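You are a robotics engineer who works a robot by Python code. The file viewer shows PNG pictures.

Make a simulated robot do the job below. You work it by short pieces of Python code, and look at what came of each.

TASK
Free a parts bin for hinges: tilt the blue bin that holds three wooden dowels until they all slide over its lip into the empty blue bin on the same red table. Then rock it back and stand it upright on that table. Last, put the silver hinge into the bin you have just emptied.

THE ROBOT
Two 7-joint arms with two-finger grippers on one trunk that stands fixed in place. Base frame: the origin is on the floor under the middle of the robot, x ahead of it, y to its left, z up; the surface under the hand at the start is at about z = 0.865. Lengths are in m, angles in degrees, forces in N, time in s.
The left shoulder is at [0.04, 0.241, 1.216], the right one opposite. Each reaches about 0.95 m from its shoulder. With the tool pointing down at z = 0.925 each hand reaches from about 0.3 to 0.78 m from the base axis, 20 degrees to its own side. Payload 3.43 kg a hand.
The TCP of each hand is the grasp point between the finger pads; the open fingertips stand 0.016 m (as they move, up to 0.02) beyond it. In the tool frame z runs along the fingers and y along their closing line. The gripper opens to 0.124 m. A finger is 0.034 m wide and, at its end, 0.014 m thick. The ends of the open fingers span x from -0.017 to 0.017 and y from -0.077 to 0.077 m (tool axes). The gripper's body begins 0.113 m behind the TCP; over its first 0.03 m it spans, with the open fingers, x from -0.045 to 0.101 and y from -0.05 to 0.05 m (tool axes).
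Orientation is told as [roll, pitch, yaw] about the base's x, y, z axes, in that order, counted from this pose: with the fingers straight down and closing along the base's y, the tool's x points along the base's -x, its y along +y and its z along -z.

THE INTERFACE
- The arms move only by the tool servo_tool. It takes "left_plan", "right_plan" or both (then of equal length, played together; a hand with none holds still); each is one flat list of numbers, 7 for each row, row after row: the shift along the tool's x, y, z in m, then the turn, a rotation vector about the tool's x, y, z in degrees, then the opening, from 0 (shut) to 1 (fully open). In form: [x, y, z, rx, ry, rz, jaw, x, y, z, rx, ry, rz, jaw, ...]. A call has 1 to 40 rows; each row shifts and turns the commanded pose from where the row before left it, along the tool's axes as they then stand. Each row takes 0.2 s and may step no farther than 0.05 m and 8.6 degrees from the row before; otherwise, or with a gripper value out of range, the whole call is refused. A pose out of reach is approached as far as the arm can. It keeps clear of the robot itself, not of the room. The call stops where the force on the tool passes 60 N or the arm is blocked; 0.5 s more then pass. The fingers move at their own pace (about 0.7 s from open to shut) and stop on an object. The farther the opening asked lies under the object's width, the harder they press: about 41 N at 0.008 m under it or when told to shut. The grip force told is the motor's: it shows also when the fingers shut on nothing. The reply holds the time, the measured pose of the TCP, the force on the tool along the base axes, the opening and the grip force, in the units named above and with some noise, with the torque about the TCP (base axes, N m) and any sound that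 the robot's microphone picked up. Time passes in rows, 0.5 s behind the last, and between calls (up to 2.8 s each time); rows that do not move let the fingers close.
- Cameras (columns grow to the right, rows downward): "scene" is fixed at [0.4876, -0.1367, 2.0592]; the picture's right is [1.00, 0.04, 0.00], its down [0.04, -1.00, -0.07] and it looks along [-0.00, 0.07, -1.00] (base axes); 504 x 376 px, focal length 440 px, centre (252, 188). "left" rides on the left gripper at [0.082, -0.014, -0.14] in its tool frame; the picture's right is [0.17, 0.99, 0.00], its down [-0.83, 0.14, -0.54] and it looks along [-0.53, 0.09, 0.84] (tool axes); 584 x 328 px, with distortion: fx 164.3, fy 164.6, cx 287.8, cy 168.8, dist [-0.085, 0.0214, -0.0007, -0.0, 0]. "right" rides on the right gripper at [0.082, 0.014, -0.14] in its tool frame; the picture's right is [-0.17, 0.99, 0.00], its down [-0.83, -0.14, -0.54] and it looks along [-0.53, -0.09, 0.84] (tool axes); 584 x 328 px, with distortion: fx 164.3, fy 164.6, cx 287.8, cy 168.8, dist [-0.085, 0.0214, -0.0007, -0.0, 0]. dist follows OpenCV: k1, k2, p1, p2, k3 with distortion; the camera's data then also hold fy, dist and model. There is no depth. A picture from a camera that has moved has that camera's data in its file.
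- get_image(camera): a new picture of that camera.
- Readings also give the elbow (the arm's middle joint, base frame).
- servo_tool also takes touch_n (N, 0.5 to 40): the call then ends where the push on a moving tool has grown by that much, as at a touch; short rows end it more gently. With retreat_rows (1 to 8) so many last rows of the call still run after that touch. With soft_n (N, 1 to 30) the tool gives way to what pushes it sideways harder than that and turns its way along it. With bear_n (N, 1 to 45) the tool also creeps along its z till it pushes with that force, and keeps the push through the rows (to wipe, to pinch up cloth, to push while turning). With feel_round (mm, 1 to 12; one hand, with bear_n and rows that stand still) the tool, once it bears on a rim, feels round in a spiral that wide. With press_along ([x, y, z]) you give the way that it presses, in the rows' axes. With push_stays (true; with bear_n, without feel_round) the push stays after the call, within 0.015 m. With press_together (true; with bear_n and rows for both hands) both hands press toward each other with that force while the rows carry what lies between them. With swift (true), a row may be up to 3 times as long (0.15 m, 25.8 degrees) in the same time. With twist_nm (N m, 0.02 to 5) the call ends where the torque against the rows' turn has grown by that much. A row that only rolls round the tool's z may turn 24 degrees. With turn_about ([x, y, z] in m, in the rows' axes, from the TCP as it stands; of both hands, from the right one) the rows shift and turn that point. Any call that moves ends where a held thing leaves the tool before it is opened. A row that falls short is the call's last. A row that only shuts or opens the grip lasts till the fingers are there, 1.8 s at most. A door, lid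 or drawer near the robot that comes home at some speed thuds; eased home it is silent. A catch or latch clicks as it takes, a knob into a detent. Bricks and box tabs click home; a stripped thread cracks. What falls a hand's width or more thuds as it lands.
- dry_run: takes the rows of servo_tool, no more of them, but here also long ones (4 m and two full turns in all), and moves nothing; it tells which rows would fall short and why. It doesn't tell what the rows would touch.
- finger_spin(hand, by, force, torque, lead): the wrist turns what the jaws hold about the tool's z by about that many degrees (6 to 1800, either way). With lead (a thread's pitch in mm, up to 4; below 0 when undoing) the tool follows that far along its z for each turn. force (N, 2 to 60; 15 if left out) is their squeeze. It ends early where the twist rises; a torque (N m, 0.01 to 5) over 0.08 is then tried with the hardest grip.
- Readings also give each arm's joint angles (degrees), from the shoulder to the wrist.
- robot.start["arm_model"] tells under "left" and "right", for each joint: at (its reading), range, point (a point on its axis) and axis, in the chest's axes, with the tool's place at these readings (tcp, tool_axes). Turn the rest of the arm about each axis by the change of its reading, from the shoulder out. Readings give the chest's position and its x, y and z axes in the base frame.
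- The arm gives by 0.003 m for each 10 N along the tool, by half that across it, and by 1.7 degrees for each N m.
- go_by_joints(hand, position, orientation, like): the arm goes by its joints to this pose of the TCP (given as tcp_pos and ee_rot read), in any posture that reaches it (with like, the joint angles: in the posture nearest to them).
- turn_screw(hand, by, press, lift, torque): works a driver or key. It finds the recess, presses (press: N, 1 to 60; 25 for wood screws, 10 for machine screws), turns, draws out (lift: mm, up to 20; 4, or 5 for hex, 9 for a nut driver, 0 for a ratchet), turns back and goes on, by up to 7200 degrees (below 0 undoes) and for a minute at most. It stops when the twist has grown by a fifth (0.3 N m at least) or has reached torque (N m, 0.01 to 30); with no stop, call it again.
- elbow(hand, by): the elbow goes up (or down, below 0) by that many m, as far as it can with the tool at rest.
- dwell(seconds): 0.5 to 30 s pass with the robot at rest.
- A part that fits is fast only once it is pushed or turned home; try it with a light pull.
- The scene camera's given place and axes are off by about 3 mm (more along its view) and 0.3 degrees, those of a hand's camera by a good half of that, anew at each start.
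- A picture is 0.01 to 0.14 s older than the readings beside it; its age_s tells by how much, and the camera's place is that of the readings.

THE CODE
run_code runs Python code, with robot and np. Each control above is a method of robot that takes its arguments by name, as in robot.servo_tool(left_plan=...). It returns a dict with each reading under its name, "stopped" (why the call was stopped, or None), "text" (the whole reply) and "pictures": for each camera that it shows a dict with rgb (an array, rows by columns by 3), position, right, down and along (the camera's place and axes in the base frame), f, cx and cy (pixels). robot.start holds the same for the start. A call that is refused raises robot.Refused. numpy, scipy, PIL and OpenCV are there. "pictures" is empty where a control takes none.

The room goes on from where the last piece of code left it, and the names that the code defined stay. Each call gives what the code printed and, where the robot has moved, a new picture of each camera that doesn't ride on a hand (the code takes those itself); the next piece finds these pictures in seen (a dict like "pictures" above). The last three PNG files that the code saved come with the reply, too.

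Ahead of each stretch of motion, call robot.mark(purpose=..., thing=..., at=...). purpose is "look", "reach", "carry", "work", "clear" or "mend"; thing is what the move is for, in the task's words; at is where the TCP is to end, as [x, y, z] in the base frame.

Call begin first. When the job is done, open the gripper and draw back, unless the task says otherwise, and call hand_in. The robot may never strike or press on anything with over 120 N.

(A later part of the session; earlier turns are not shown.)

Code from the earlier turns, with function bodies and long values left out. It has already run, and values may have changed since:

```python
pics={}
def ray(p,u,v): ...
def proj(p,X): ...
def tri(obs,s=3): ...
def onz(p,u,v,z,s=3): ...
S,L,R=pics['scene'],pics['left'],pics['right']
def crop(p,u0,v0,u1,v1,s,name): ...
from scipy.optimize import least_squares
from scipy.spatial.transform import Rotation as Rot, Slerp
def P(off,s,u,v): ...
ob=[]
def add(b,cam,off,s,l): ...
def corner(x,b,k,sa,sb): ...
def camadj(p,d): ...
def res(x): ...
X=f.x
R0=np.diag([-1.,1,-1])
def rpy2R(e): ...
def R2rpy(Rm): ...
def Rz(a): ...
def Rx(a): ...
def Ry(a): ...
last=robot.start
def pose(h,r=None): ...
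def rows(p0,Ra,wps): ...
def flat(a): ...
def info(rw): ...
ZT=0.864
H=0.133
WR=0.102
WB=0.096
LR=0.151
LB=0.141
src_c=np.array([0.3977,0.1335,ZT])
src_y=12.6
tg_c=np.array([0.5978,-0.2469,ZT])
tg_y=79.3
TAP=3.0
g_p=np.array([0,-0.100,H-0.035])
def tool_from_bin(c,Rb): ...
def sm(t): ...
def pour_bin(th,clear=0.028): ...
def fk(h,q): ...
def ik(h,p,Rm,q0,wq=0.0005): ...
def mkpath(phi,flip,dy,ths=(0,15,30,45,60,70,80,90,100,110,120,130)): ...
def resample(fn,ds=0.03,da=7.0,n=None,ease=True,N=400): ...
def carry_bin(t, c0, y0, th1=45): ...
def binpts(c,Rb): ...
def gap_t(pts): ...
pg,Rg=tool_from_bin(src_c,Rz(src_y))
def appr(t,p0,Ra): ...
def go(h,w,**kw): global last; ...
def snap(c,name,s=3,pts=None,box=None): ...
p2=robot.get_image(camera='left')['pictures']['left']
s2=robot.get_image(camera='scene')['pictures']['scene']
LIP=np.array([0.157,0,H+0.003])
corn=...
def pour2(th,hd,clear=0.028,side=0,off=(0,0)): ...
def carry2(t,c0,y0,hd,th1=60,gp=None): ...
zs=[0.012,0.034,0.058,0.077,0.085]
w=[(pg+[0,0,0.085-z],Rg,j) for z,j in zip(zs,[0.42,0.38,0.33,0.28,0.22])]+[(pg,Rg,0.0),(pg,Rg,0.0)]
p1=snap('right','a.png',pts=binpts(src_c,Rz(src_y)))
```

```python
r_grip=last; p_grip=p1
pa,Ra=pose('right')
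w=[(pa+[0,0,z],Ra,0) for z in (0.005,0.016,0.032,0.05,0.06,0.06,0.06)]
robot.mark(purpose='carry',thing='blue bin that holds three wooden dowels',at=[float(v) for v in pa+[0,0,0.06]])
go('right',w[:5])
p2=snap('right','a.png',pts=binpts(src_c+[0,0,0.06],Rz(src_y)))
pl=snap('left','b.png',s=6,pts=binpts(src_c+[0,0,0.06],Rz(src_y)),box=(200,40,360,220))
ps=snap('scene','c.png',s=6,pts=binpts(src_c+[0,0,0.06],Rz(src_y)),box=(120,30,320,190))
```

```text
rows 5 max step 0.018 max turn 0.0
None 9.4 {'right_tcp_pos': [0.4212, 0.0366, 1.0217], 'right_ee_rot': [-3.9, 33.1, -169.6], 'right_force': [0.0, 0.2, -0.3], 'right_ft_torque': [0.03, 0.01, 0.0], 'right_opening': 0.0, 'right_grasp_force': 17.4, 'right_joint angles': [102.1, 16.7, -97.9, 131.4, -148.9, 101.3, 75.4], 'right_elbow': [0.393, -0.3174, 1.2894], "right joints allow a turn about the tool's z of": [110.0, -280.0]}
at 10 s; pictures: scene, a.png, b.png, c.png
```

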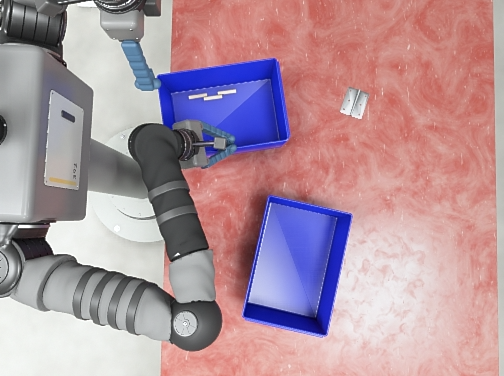

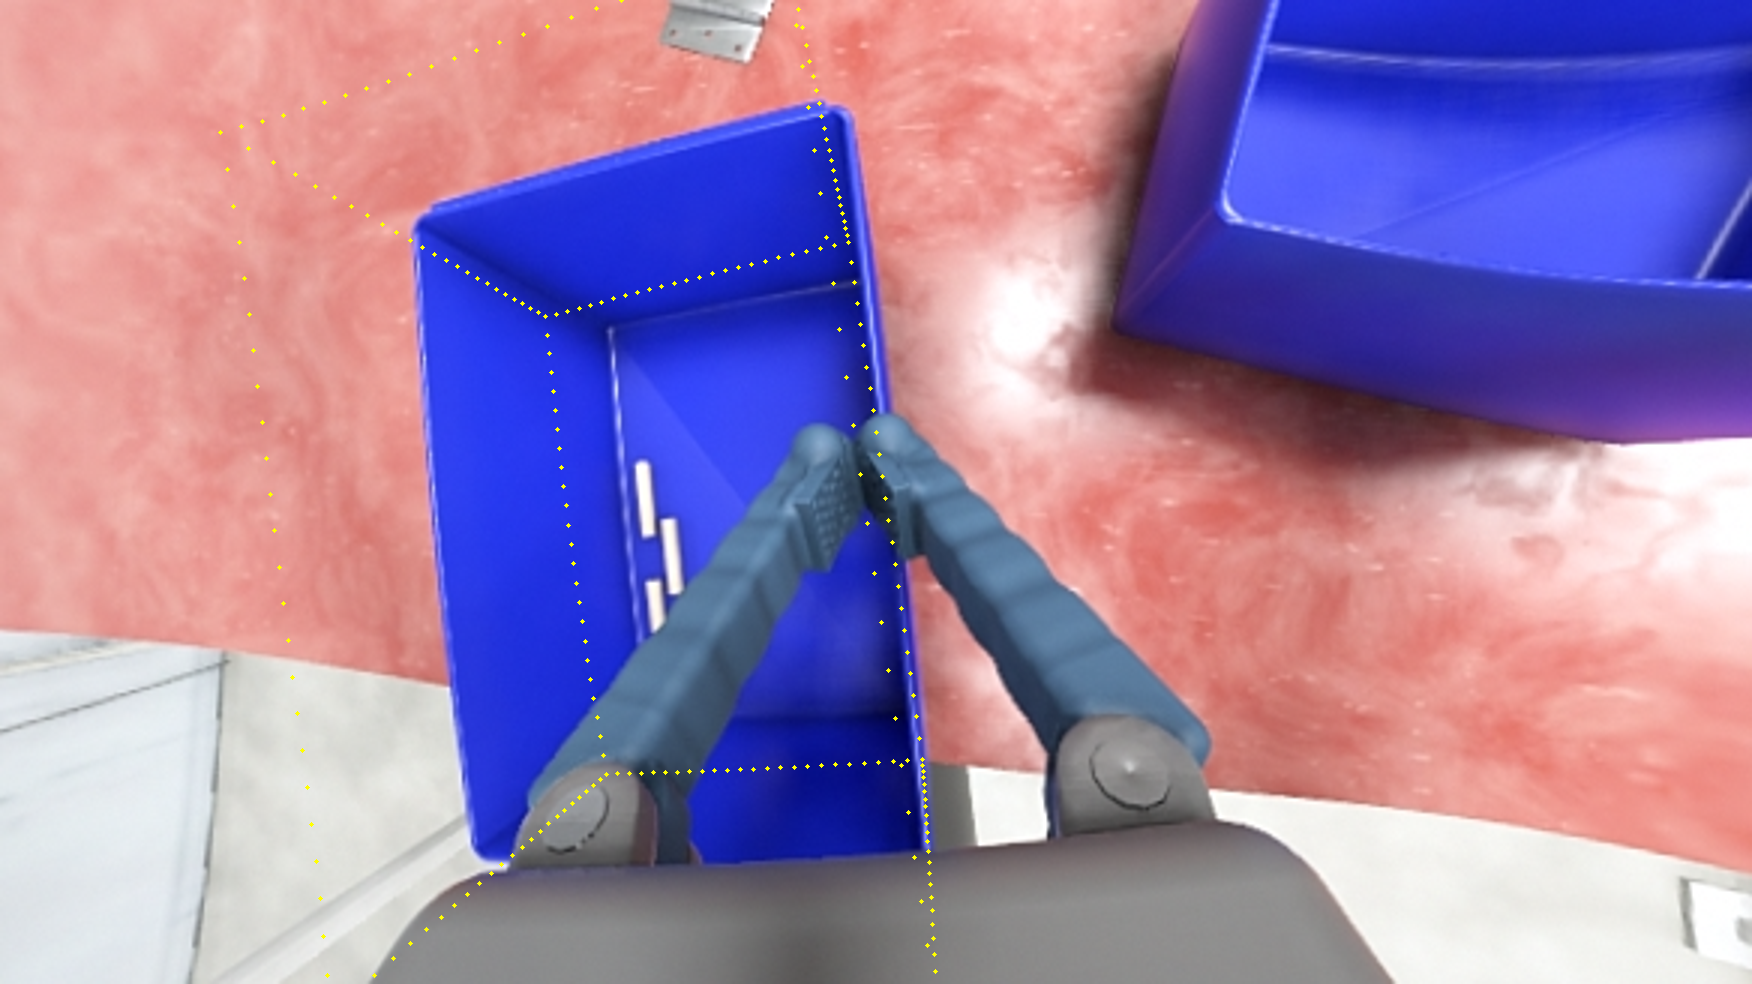

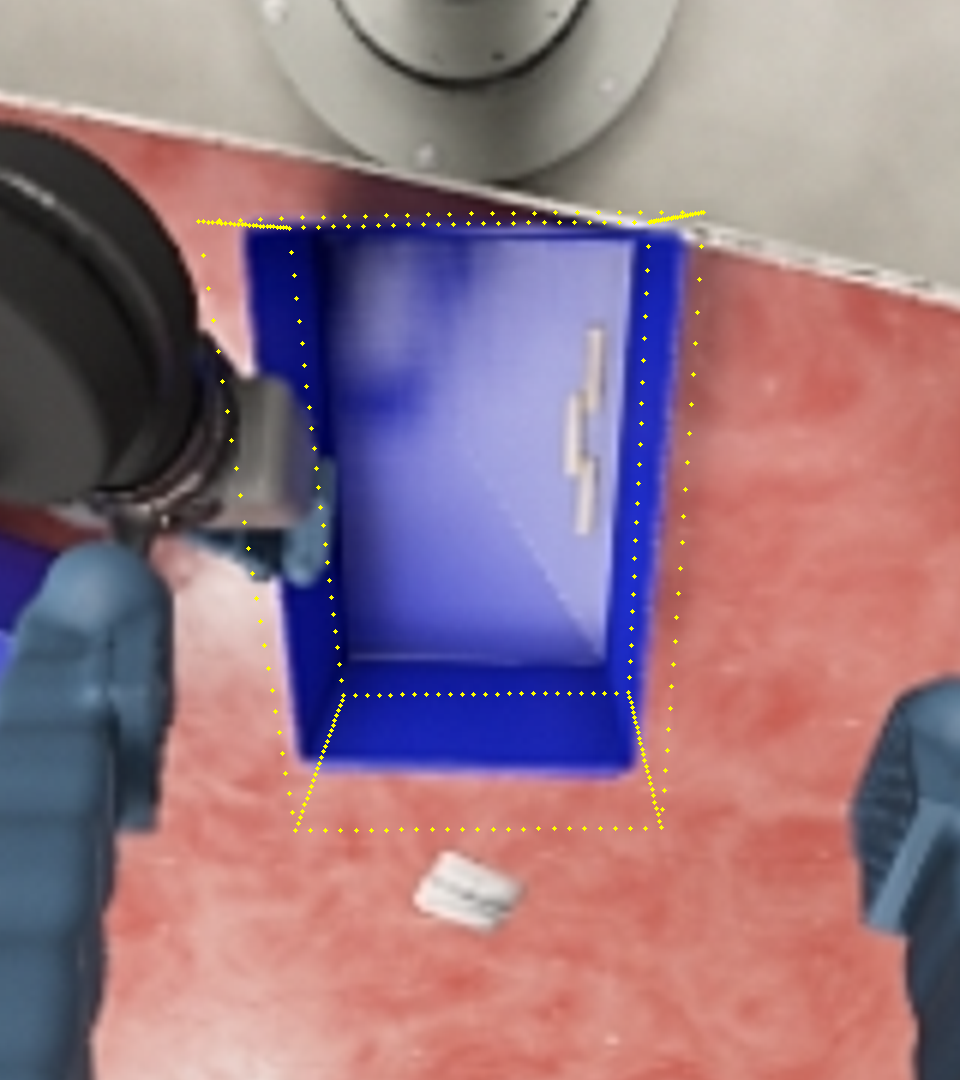

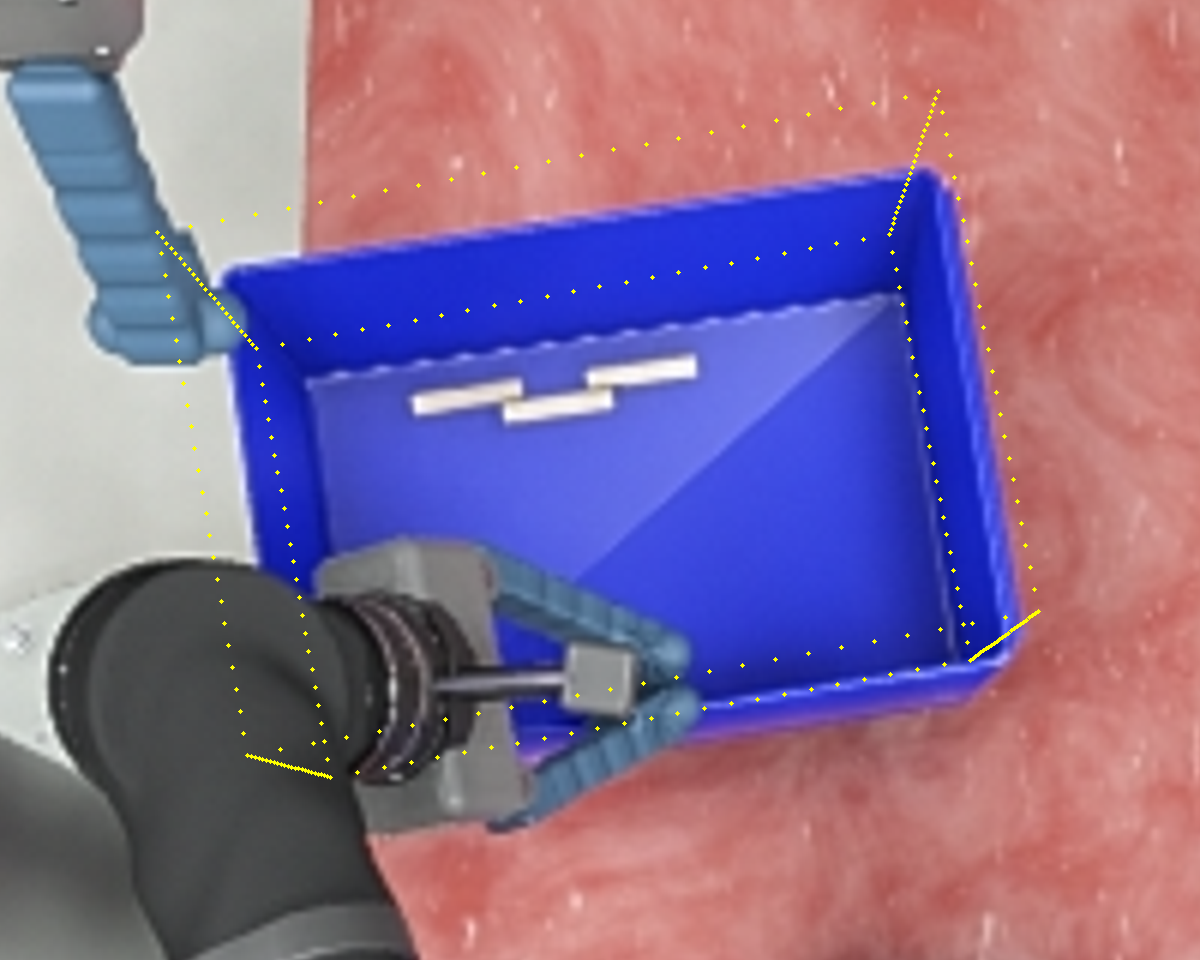

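```python
print(r_grip['text']);print(last['text'])
crop(p_grip,235,115,345,215,12,'a.png');crop(p2,235,115,345,215,12,'b.png');crop(pics['right'],170,115,400,215,7,'c.png')
```

```text
clock: 7.7
left_tcp_pos: [0.3077, 0.144, 1.3732]
left_ee_rot: [-0.1, 0.0, 2.5]
left_force: [0.2, 0.6, -0.3]
left_mean force: [0.24, 0.15, 0.13]
left_ft_torque: [0.01, 0.01, -0.01]
left_opening: 0.124
left_grasp_force: 0.0
left_joint angles: [145.9, 36.3, -89.5, 101.2, -93.4, 143.9, -158.7]
left_elbow: [0.2161, 0.4327, 1.4729]
right_tcp_pos: [0.4191, 0.0365, 0.9622]
right_ee_rot: [-3.7, 33.1, -169.4]
right_force: [-0.4, -0.3, 0.1]
right_mean force: [-0.42, -1.03, 0.05]
right_ft_torque: [-0.16, 0.28, 0.18]
right_opening: 0.0039
right_grasp_force: 38.0
right_joint angles: [96.7, 15.4, -104.9, 131.0, -157.4, 99.1, 79.5]
right_elbow: [0.3992, -0.3101, 1.2491]
right joints allow a turn about the tool's z of: [100.0, -200.0]
chest position: [-0.0011, 0.0012, 1.2166]
chest axes: [[1.0, 0.0, 0.0], [0.0, 1.0, 0.0], [0.0, 0.0, 1.0]]
clock: 9.4
left_tcp_pos: [0.3077, 0.144, 1.3732]
left_ee_rot: [-0.1, 0.0, 2.5]
left_force: [-0.6, -0.4, 0.2]
left_ft_torque: [-0.02, -0.03, -0.02]
left_opening: 0.124
left_grasp_force: 0.1
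left_joint angles: [145.9, 36.3, -89.5, 101.2, -93.4, 143.9, -158.7]
left_elbow: [0.2157, 0.4338, 1.4749]
right_tcp_pos: [0.4212, 0.0366, 1.0217]
right_ee_rot: [-3.9, 33.1, -169.6]
right_force: [0.0, 0.2, -0.3]
right_ft_torque: [0.03, 0.01, 0.0]
right_opening: 0.0
right_grasp_force: 17.4
right_joint angles: [102.1, 16.7, -97.9, 131.4, -148.9, 101.3, 75.4]
right_elbow: [0.393, -0.3174, 1.2894]
right joints allow a turn about the tool's z of: [110.0, -280.0]
chest position: [-0.0011, 0.0012, 1.2166]
chest axes: [[1.0, 0.0, 0.0], [0.0, 1.0, 0.0], [0.0, 0.0, 1.0]]
at 10 s; pictures: a.png, b.png, c.png
```

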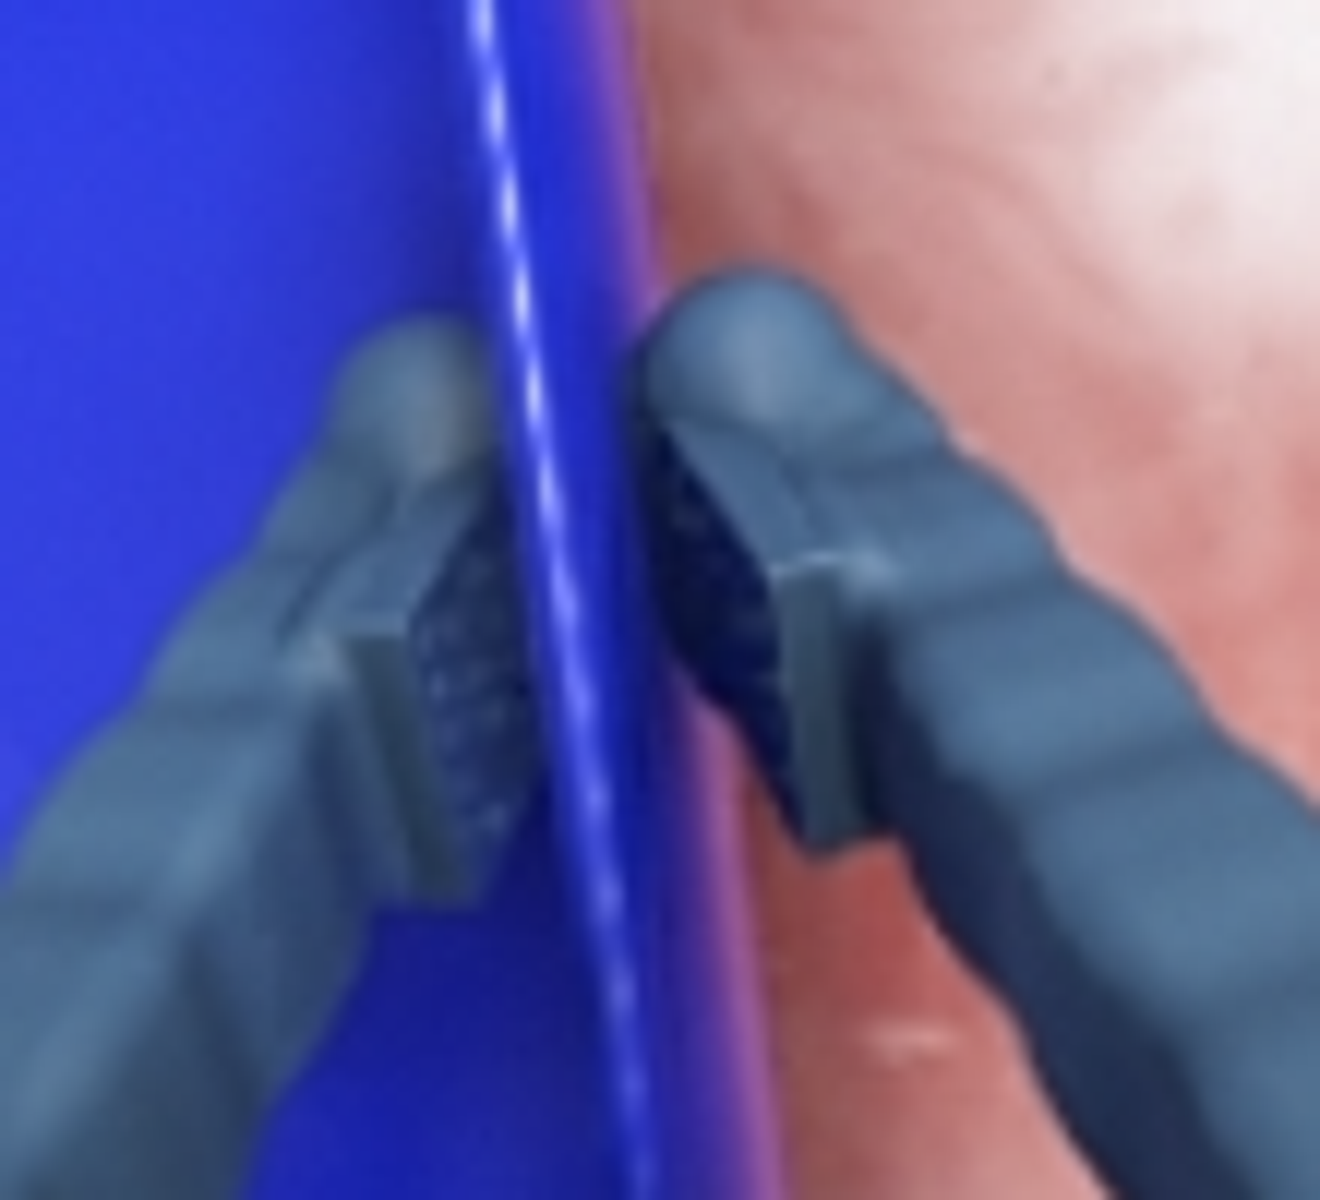

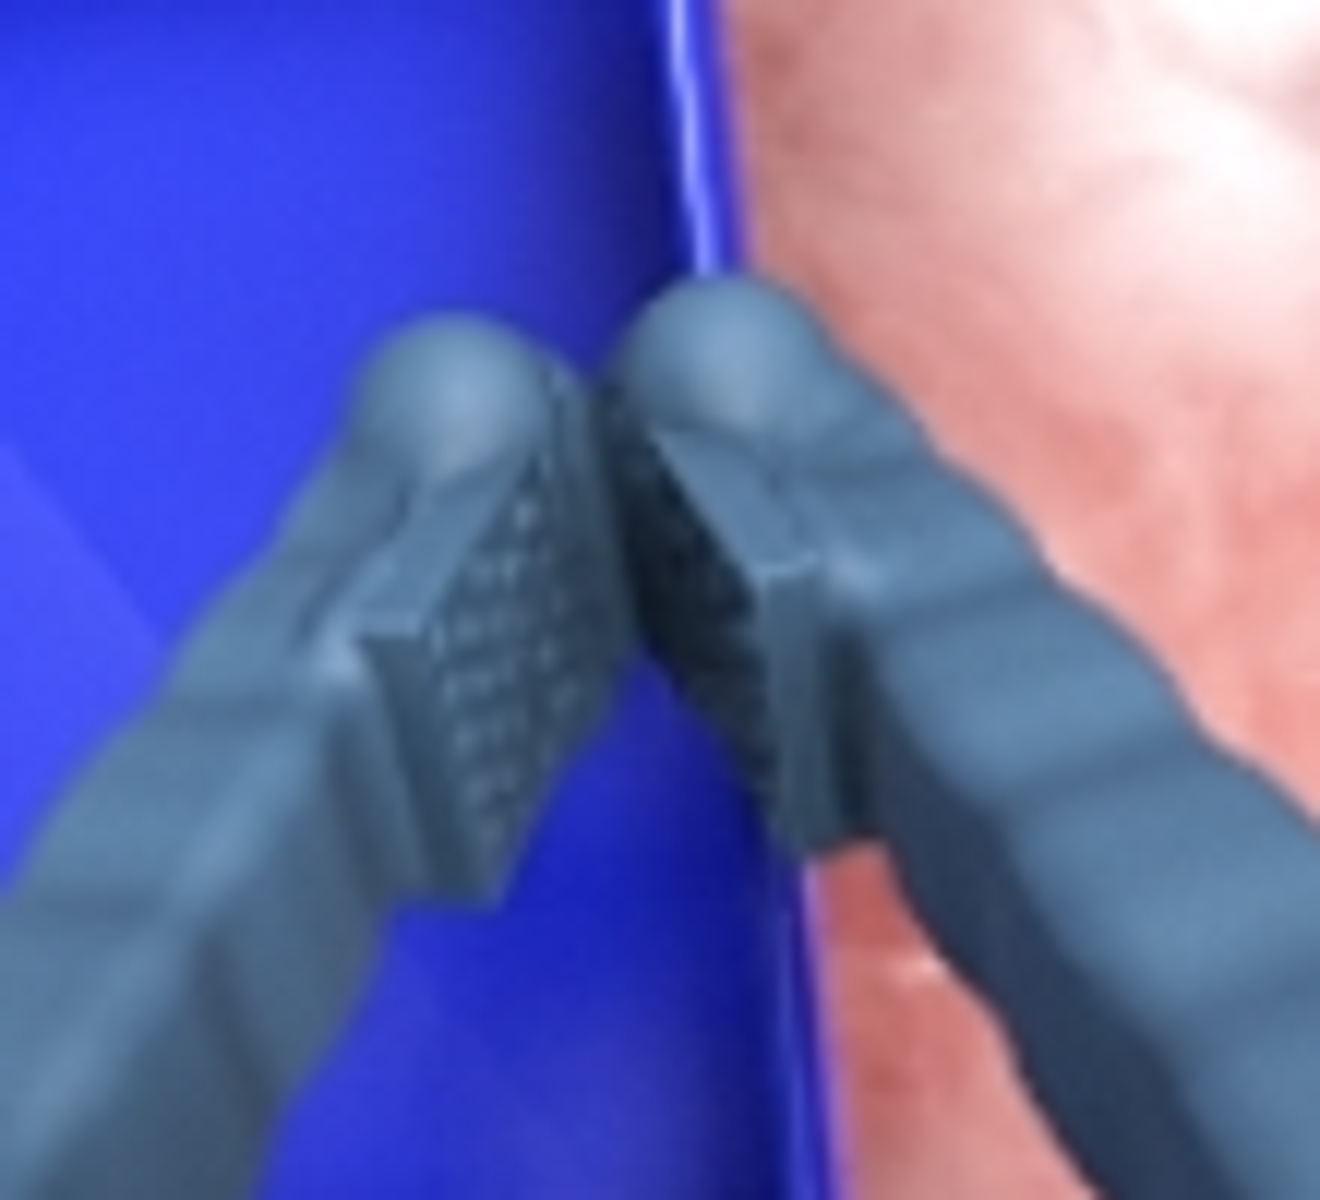

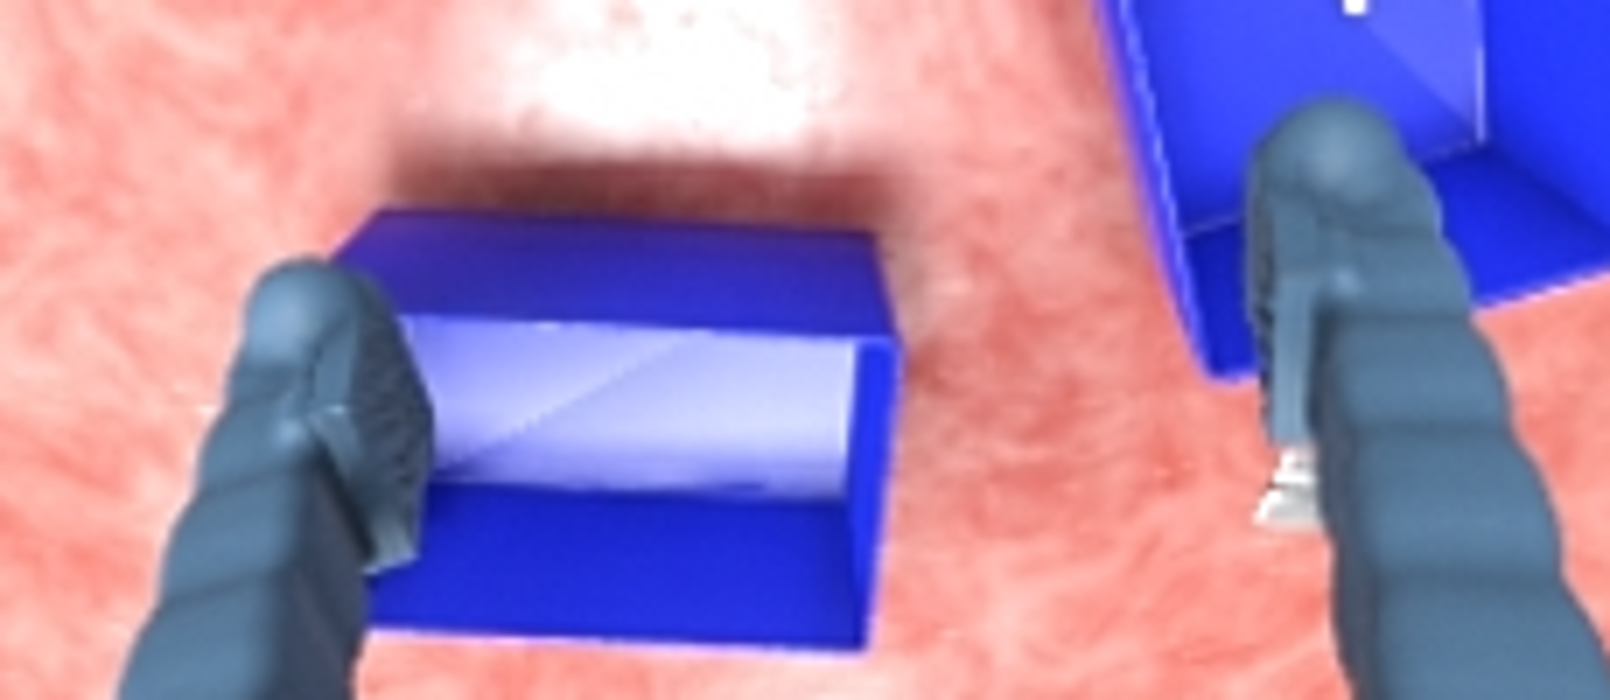

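```python
pt,Rt=pose('right')
def tool_on_x(p,u,v,x,off=(235,115),s=12):
    o,d=ray(p,off[0]+u/s-.5,off[1]+v/s-.5); o=Rt.T@(o-pt); d=Rt.T@d
    return o+d*(x-o[0])/d[0]
for n,u,v,x in [('L top near',415,635,.014),('L top far',500,900,-.014),('L low near',530,455,.014),('tip near',595,385,.012),('tip far',638,640,-.012),('R top near',755,572,.014),('R top far',795,865,-.014),('R low near',652,432,.014),('ballL',455,405,.010),('ballR',725,365,.010)]:
    print(n,tool_on_x(p2,u,v,x))
def fitbin(obs,x0,free6=False):
    def f(x):
        c=np.array([x[0],x[1],ZT+(x[3] if free6 else 0)]);Rb=Rz(x[2])@(Rx(x[4])@Ry(x[5]) if free6 else np.eye(3))
        return np.concatenate([proj(cam,c+Rb@np.array(q))[0]-px for cam,q,px in obs])
    s=least_squares(f,x0,x_scale=[.01,.01,1,.01,1,1][:len(x0)]); return s.x,np.sqrt(np.mean(s.fun**2))
rc=lambda a,b:[a*0.151,b*0.104,H]; fc=lambda a,b:[a*0.1377,b*0.093,0.003]
psc=camadj(ps,X[12:18])
o=[(psc,rc(-1,1),P((120,30),6,220,268)),(psc,rc(1,1),P((120,30),6,940,163)),(psc,fc(1,1),P((120,30),6,898,293)),(psc,fc(-1,1),P((120,30),6,308,380)),(psc,rc(1,-1),P((120,30),6,1018,660)),
   (p2,rc(1,1),P((0,0),3,411,220)),(p2,rc(1,-1),P((0,0),3,851,103)),(p2,fc(1,1),P((0,0),3,609,328)),(p2,rc(-1,1),P((0,0),3,472,863))]
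print(fitbin(o,[.4,.13,10])); print(fitbin(o,[.4,.13,10,0,0,0],True))
for i in range(3):
    r=robot.get_image(camera='right'); print(list(r.keys()), r.get('clock'), r.get('right_ft_torque'))
```

```text
L top near [ 0.014 -0.013 -0.029]
L top far [-0.014  -0.0133 -0.0234]
L low near [ 0.014  -0.0062 -0.0047]
tip near [ 0.012  -0.0018  0.0107]
tip far [-0.012  -0.0022  0.0081]
R top near [ 0.014   0.0102 -0.0272]
R top far [-0.014   0.0096 -0.0238]
R low near [ 0.014   0.0033 -0.0039]
ballL [ 0.01   -0.0147  0.0155]
ballR [0.01   0.0092 0.0151]
(array([ 0.4041,  0.1347, 10.4966]), np.float64(1.9919468519199002))
(array([ 0.4028,  0.1316, 10.1029,  0.0065, -0.1662, -0.4301]), np.float64(0.9151785210604573))
['stopped', 'text', 'taken', 'pictures'] None None
['stopped', 'text', 'taken', 'pictures'] None None
['stopped', 'text', 'taken', 'pictures'] None None
at 10 s; pictures: none, as the robot has not moved
```

```python
ob2=list(ob)
def add2(b,cam,off,s,l):
    for k,sa,sb,u,v in l: ob2.append((b,cam,k,sa,sb,P(off,s,u,v)))
add2(2,ps,(120,30),6,[('r',-1,1,220,268),('r',1,1,940,163),('f',1,1,898,293),('f',-1,1,308,380),('r',1,-1,1018,660)])
add2(2,p2,(0,0),3,[('r',1,1,411,220),('r',1,-1,851,103),('f',1,1,609,328),('r',-1,1,472,863)])
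add2(1,p2,(0,0),3,[('r',1,1,1216,222),('b',1,1,1113,327),('f',1,-1,1268,45)][:2])
add2(2,pl,(200,40),6,[('r',-1,-1,245,222),('r',-1,1,686,228),('r',1,1,634,775),('r',1,-1,300,766),('f',1,1,606,664),('f',1,-1,345,656)])
def camadj_t(p,d):
    B=np.stack([p['right'],p['down'],p['along']],1); return camadj(p,np.r_[B@d[:3],B@d[3:]])
def corner2(x,b,k,sa,sb):
    y=x.copy()
    if b==2: y[0:3]=x[30:33]; b=0
    return corner(y,b,k,sa,sb)
def res2(x):
    cams={id(S):camadj(S,x[12:18]),id(ps):camadj(ps,x[12:18]),id(L):camadj_t(L,x[18:24]),id(pl):camadj_t(pl,x[18:24]),id(R):camadj_t(R,x[24:30]),id(p2):camadj_t(p2,x[24:30])}
    r=[(proj(cams[id(c)],corner2(x,b,k,sa,sb))[0]-px)/0.5 for b,c,k,sa,sb,px in ob2]
    sg=np.r_[[.003,.003,.005],[.004]*3,[.002]*3,[.004]*3,[.002]*3,[.004]*3]
    return np.r_[np.concatenate(r),x[12:30]/sg,(x[11]-0.865)/0.004]
f=least_squares(res2,np.r_[X[:12],np.zeros(18),0.403,0.132,0.18],x_scale=0.01); X2=f.x
print(X2[:12],X2[30:],np.degrees(X2[[2,5,32]]),np.sqrt(np.mean(f.fun**2))); print(X2[12:30].reshape(3,6))
```

```text
[ 0.3978  0.1329  0.2211  0.5971 -0.2449  1.3848  0.2989  0.2078  0.2745
  0.1842  1.0006  0.8695] [0.402  0.1304 0.1814] [12.6662 79.3455 10.3936] 0.8707667163099431
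[[-0.0019  0.0005 -0.0015 -0.0018  0.0004 -0.0014]
 [-0.0009  0.0002 -0.0012  0.0005  0.0003 -0.0013]
 [ 0.0008  0.0011  0.0027 -0.0025  0.0044  0.0014]]
at 10 s; pictures: none, as the robot has not moved
```

```python
ZT=0.866;H=0.134;LR=0.1495
src_c=np.array([0.402,0.1304,ZT]);src_y=10.4
tg_c=np.array([0.5971,-0.2449,ZT]);tg_y=79.3
LIP=np.array([0.155,0,H+0.002])
corn=np.array([[sa*LB,sb*WB,0] for sa in(1,-1) for sb in(1,-1)]+[[(0.157 if sa>0 else -LR),sb*(WR+.002),H] for sa in(1,-1) for sb in(1,-1)])
def grip_def(phi,D=0.062,pre=16,a=0.0):
    gR=Rx(TAP)@Ry(-phi)@Rx(pre)@Rz(180)@R0
    tip=np.array([a,-0.102+D*np.tan(np.radians(TAP)),H-D])
    return tip-0.011*gR[:,2],gR
def pour3(th,hd,side=-8,clear=0.028,bl=0.045,off=(0,0)):
    Rb=Rz(hd)@Rx(side)@Ry(th)
    a=Rz(hd)[:,0]
    lip=tg_c+Rz(tg_y)@np.array([off[0],off[1],0])+a*(-0.04+0.10*(1-sm(th/88.)))
    c=lip-Rb@(LIP+[0,bl,0])
    c[2]+=ZT+H+clear-(c+corn@Rb.T)[:,2].min()
    return c,Rb
def carry3(t,c0,y0,hd,th1=60,side=-8):
    c1,Rb1=pour3(th1,hd,side)
    u=sm((t-0.08)/0.75)
    yaw=y0+(hd-y0)*sm((t-0.12)/0.88)
    th=th1*np.clip((t-0.3)/0.7,0,1)**1.3
    Rb=Rz(yaw)@Rx(side*sm((t-0.1)/0.5))@Ry(th)
    m=np.array([0,0,H/2])
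    g0=c0+m; g1=c1+Rb1@m
    c=g0+(g1-g0)*u-Rb@m
    low=ZT+(H+0.028)*(1-(1-np.clip(t/0.30,0,1))**2)
    c[2]+=low-(c+corn@Rb.T)[:,2].min()
    return c,Rb
for PHI_ in (15,25,33):
  for hd in (-100,-110,-120,-130):
    gp,gR=grip_def(PHI_)
    tb=lambda c,Rb:(c+Rb@gp,Rb@gR,0)
    w=[tb(src_c,Rz(src_y))]+[tb(*carry3(t,src_c,src_y,hd)) for t in np.linspace(0.1,1,10)]+[tb(*pour3(th,hd)) for th in range(70,131,10)]
    r=robot.dry_run(right_plan=flat(rows(*pose('right'),w))); print(PHI_,hd,w[-1][0].round(3),(w[-1][0]-0.245*w[-1][1][:,2]).round(3),r['text'][:200])
```

```text
15 -100 [ 0.471 -0.243  1.211] [ 0.344 -0.434  1.126] every row is in reach
15 -110 [ 0.473 -0.221  1.211] [ 0.315 -0.388  1.126] every row is in reach
15 -120 [ 0.479 -0.2    1.211] [ 0.294 -0.336  1.126] every row is in reach
15 -130 [ 0.489 -0.18   1.211] [ 0.283 -0.282  1.126] right hand would fall short: row 13, 14, 15, 16, 17, 18 (row 13: joint 5, 7 at its end (1 is at the shoulder); short by 0.013 m and 8.0 degrees; no clear posture reaches the last pose from here; it do
25 -100 [ 0.471 -0.244  1.213] [ 0.348 -0.45   1.166] every row is in reach
25 -110 [ 0.474 -0.222  1.213] [ 0.316 -0.404  1.166] every row is in reach
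25 -120 [ 0.479 -0.201  1.213] [ 0.293 -0.352  1.166] every row is in reach
25 -130 [ 0.489 -0.181  1.213] [ 0.279 -0.298  1.166] right hand would fall short: row 14, 15, 16, 17, 18 (row 14: joint 5, 7 at its end (1 is at the shoulder); short by 0.012 m and 5.0 degrees; no clear posture reaches the last pose from here; it does w
33 -100 [ 0.472 -0.244  1.214] [ 0.352 -0.457  1.199] every row is in reach
33 -110 [ 0.474 -0.222  1.214] [ 0.319 -0.412  1.199] every row is in reach
33 -120 [ 0.479 -0.201  1.214] [ 0.294 -0.361  1.199] every row is in reach
33 -130 [ 0.489 -0.181  1.214] [ 0.279 -0.306  1.199] right hand would fall short: row 16, 17, 18 (row 16: joint 5, 7 at its end (1 is at the shoulder); short by 0.029 m and 10.0 degrees; no clear posture reaches the last pose from here; it does with the
at 10 s; pictures: scene
```

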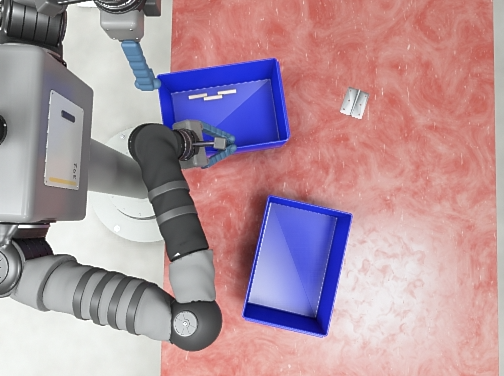

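```python
g_p,g_R=grip_def(25)
pg,Rg=tool_from_bin(src_c,Rz(src_y)); print(pg,R2rpy(Rg))
p0,Ra=pose('right')
sl=Slerp([0,1],Rot.from_matrix([Ra,Rg]))
tip0=p0+0.011*Ra[:,2]; tipg=pg+0.011*Rg[:,2]
w=[]
for s,z,j in [(0.1,1.018,.45),(0.3,1.021,.45),(0.52,1.021,.45),(0.72,1.016,.45),(0.88,1.000,.42),(1,0.978,.38),(1,0.957,.33),(1,0.943,.28),(1,tipg[2],.2)]:
    Rm=sl(s).as_matrix(); xy=tip0[:2]+(tipg[:2]-tip0[:2])*min(1,s*1.3)
    w.append((np.r_[xy,z]-0.011*Rm[:,2],Rm,j))
w+=[(pg,Rg,0)]*3
robot.mark(purpose='mend',thing='blue bin that holds three wooden dowels',at=[float(v) for v in pg])
go('right',w)
r_grip=last
p_grip=snap('right','a.png',pts=binpts(src_c,Rz(src_y)))
pl=snap('left','b.png',s=6,pts=binpts(src_c,Rz(src_y)),box=(200,40,360,220))
```

```text
[0.4161 0.029  0.9474] [ -19.3095   24.9634 -170.998 ]
rows 12 max step 0.022 max turn 3.71
None 13.7 {'right_tcp_pos': [0.4139, 0.0292, 0.9451], 'right_ee_rot': [-18.6, 24.8, -170.7], 'right_force': [0.5, 0.7, 0.1], 'right_mean force': [-0.1, 0.08, 0.01], 'right_ft_torque': [-0.33, -0.05, 0.03], 'right_opening': 0.005, 'right_grasp_force': 38.7, 'right_joint angles': [84.8, 29.5, -96.3, 131.5, -149.1, 82.3, 71.2], 'right_elbow': [0.3723, -0.3947, 1.1858], "right joints allow a turn about the tool's z of": [120.0, -330.0]}
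at 14 s; pictures: scene, a.png, b.png
```

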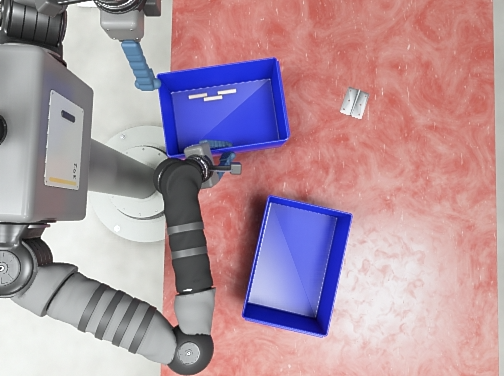

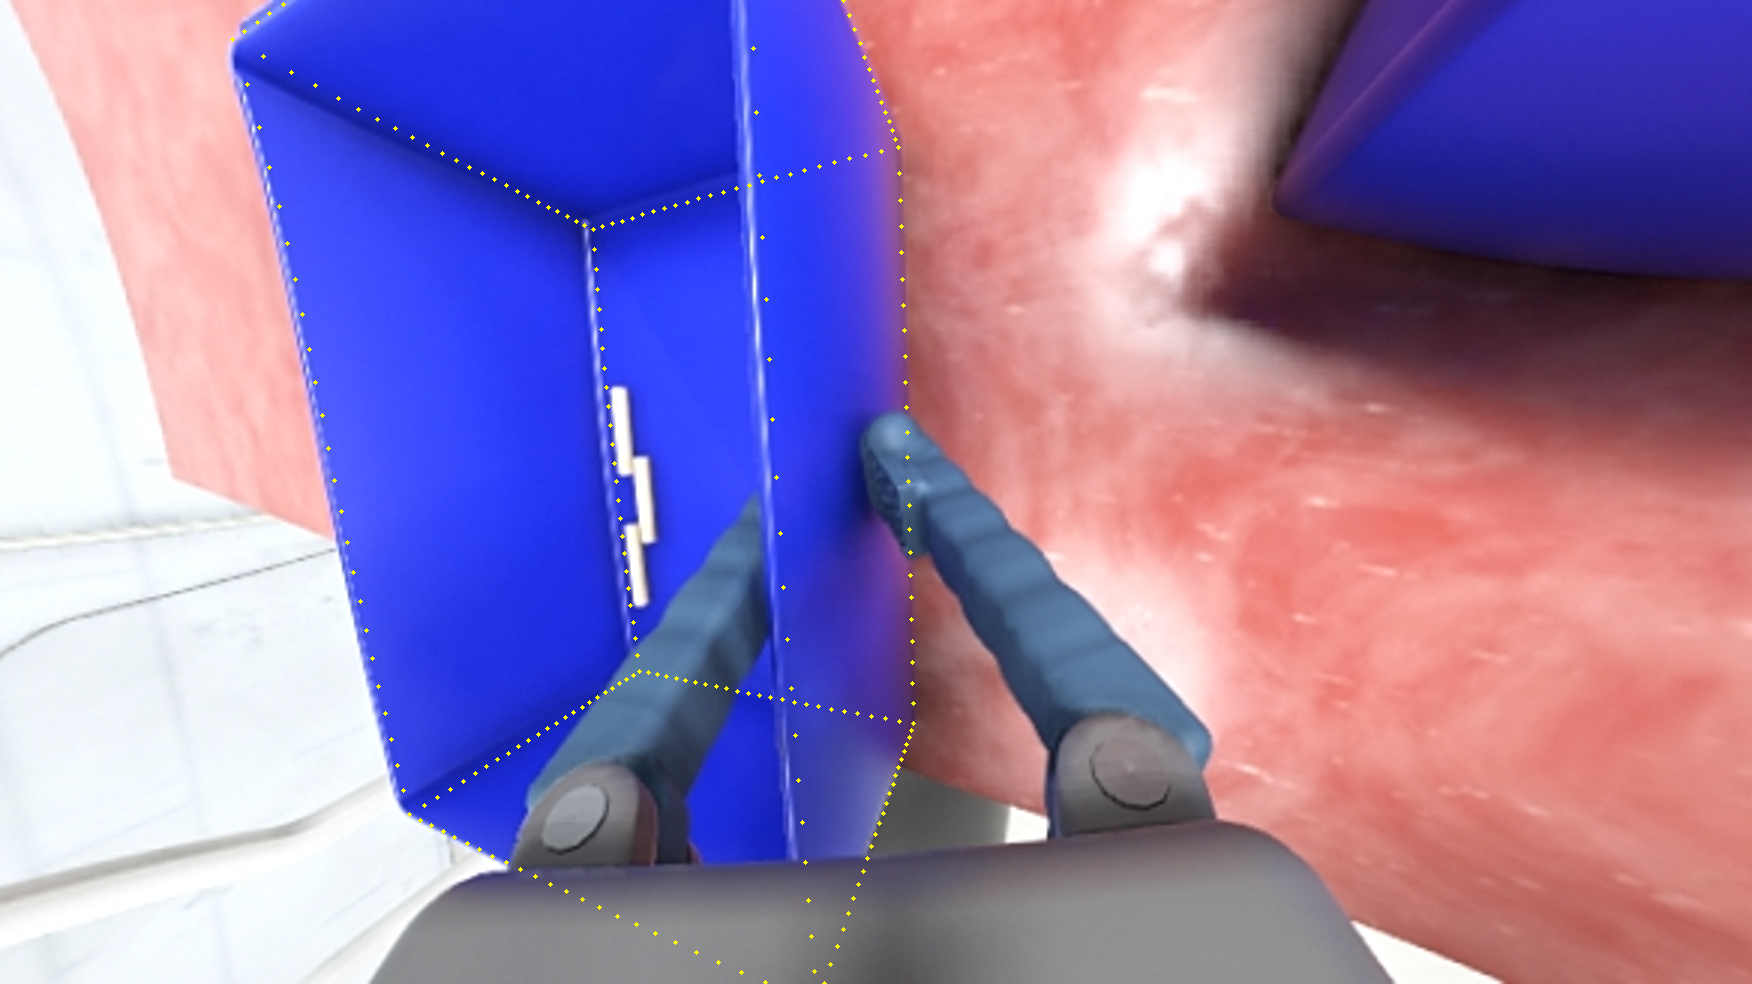

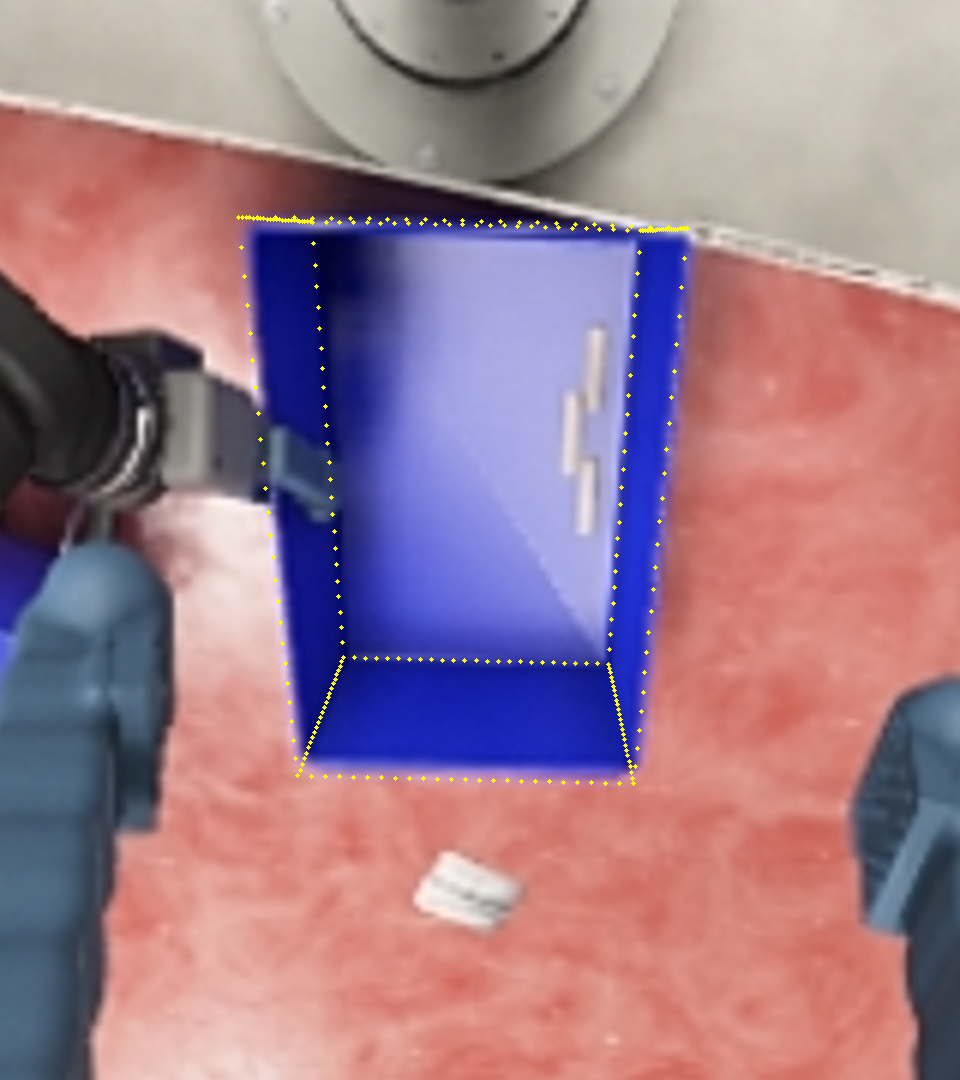

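```python
pa,Ra=pose('right')
w=[(pa+[0,0,z],Ra,0) for z in (0.003,0.009,0.016,0.02,0.02,0.02,0.02)]
robot.mark(purpose='carry',thing='blue bin that holds three wooden dowels',at=[float(v) for v in pa+[0,0,0.02]])
go('right',w)
p2=snap('right','a.png',pts=binpts(src_c+[0,0,0.02],Rz(src_y)))
pl=snap('left','b.png',s=6,pts=binpts(src_c+[0,0,0.02],Rz(src_y)),box=(200,40,360,220))
```

```text
rows 7 max step 0.007 max turn 0.0
None 16.2 {'right_tcp_pos': [0.4164, 0.0288, 0.9667], 'right_ee_rot': [-19.4, 24.8, -171.1], 'right_force': [-0.9, 0.0, -4.1], 'right_mean force': [0.13, 0.29, -3.48], 'right_ft_torque': [-0.36, -0.03, 0.03], 'right_opening': 0.005, 'right_grasp_force': 39.0, 'right_joint angles': [86.5, 30.0, -94.0, 132.0, -146.2, 83.1, 70.3], 'right_elbow': [0.3754, -0.3974, 1.1925], "right joints allow a turn about the tool's z of": [130.0, -330.0]}
at 16 s; pictures: scene, a.png, b.png
```

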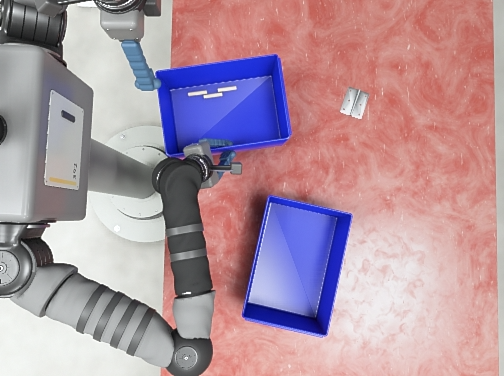

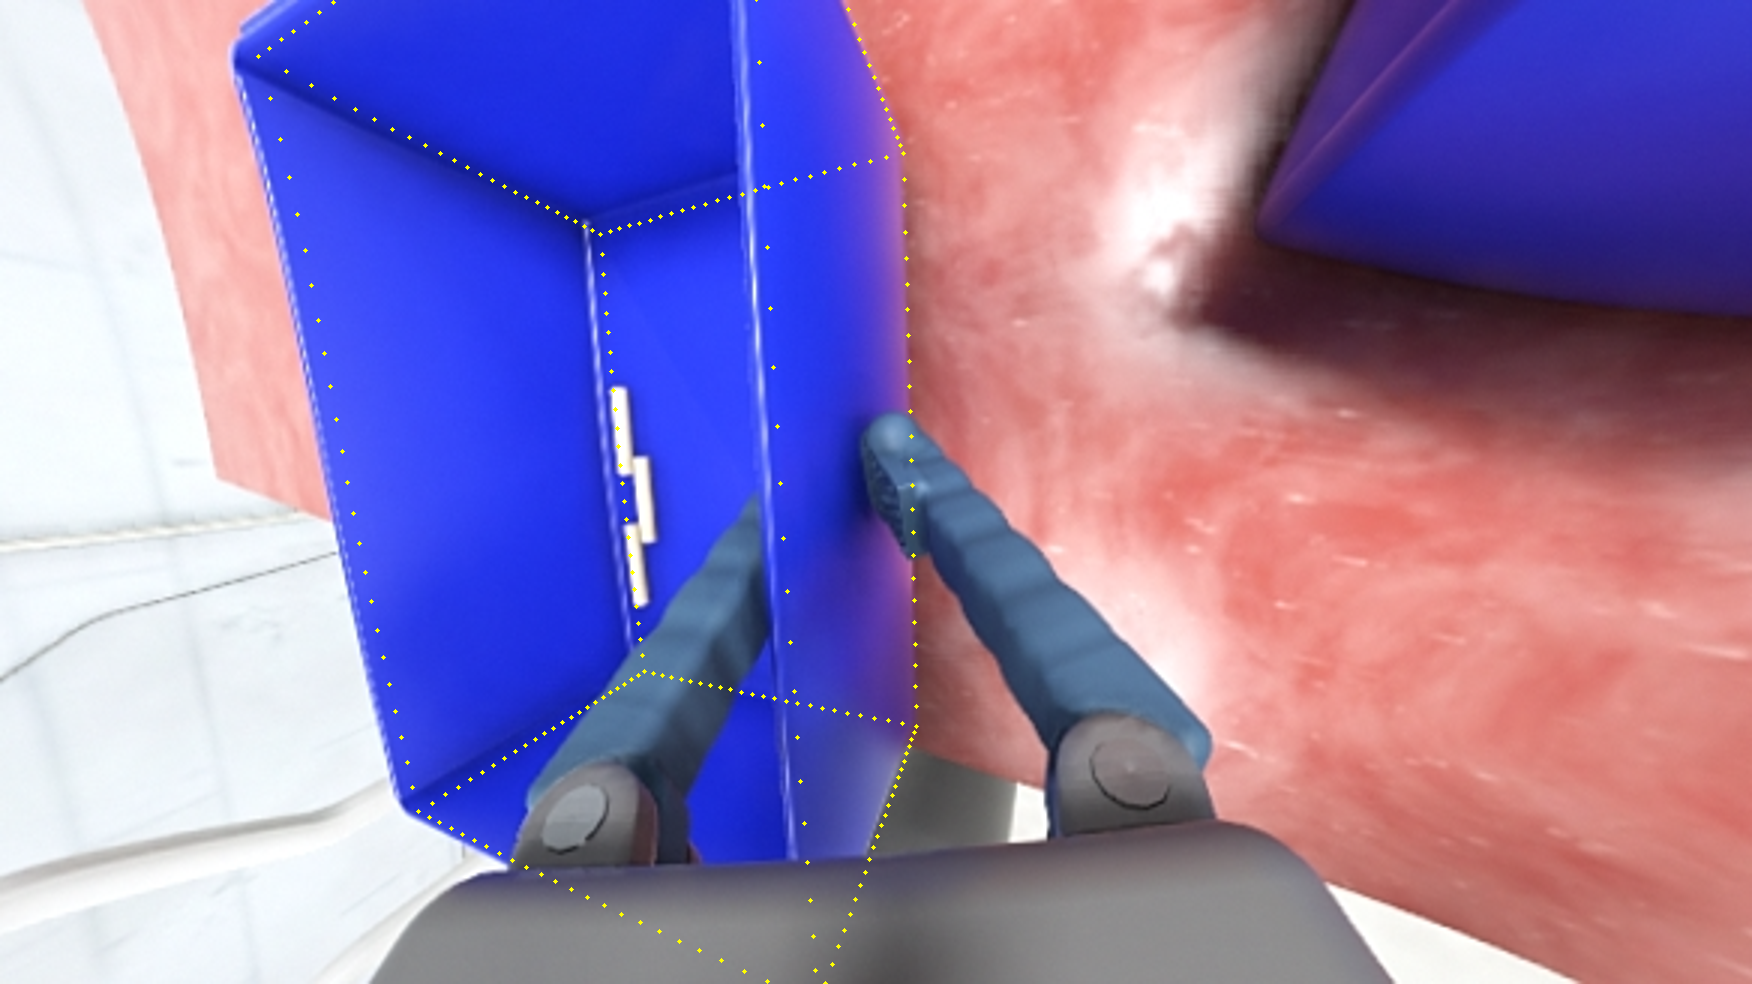

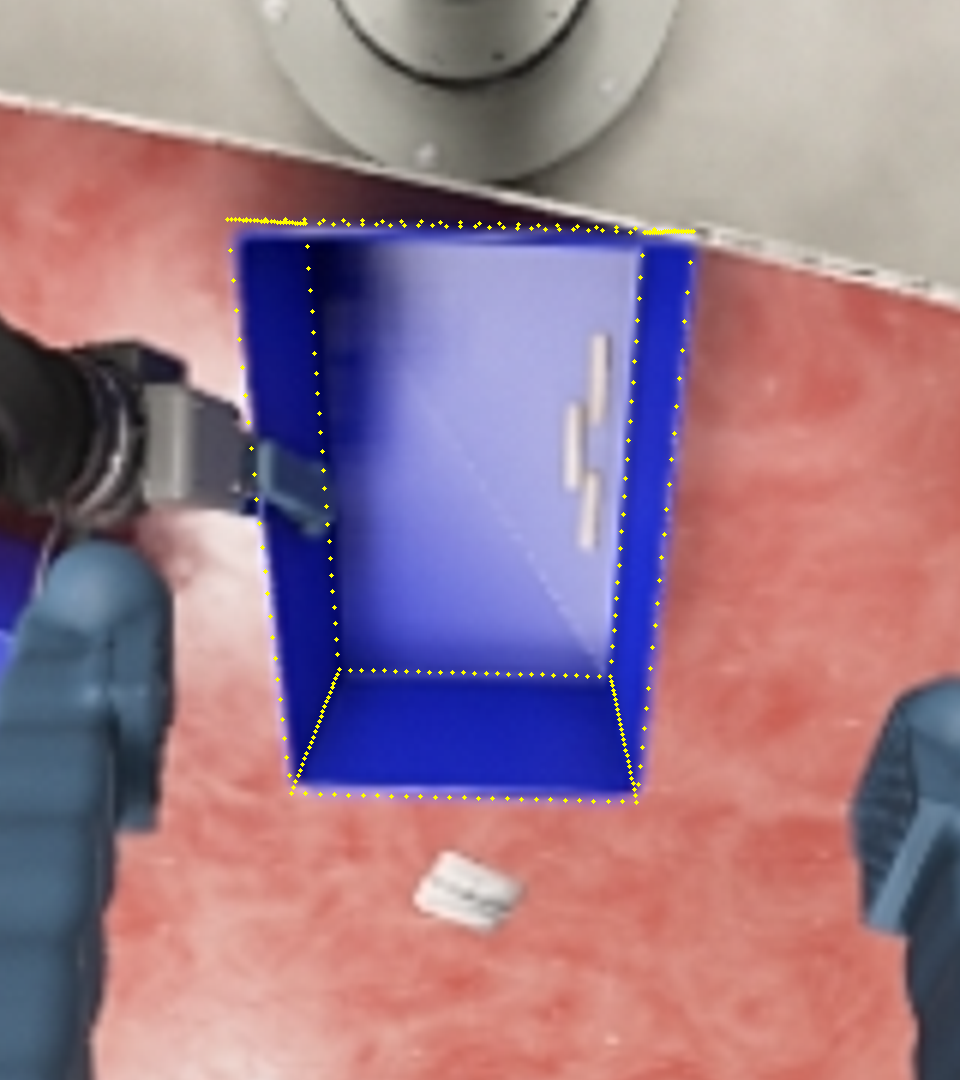

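```python
pa,Ra=pose('right'); r_hold=last; p_hold=p2
tip=pa+0.011*Ra[:,2]; ax=Rz(src_y)[:,0]
w=[]
for a1,a2 in [(1.5,0),(4,0),(6.5,0),(6.5,2.5),(6.5,5),(6.5,7),(6.5,7),(6.5,7),(6.5,7)]:
    Rm=Rot.from_rotvec(-np.radians(a1)*ax).as_matrix()@Ra@Rx(-a2)
    w.append((tip-0.011*Rm[:,2],Rm,0))
robot.mark(purpose='mend',thing='blue bin that holds three wooden dowels',at=[float(v) for v in w[-1][0]])
go('right',w)
pt,Rt=pose('right'); print('torque in tool',Rt.T@np.array(last['right_ft_torque']))
p3=snap('right','a.png')
```

```text
rows 9 max step 0.0005 max turn 2.5
None 18.1 {'right_tcp_pos': [0.4135, 0.0315, 0.967], 'right_ee_rot': [-6.0, 24.9, -168.3], 'right_force': [-0.9, -0.7, -0.2], 'right_mean force': [-0.35, -1.13, -1.86], 'right_ft_torque': [-0.08, -0.04, 0.05], 'right_opening': 0.0041, 'right_grasp_force': 38.0, 'right_joint angles': [94.9, 19.6, -99.3, 128.6, -145.5, 94.7, 71.7], 'right_elbow': [0.3984, -0.3368, 1.2412], "right joints allow a turn about the tool's z of": [120.0, -270.0]}
torque in tool [-0.0574  0.0143 -0.0837]
at 18 s; pictures: scene, a.png
```

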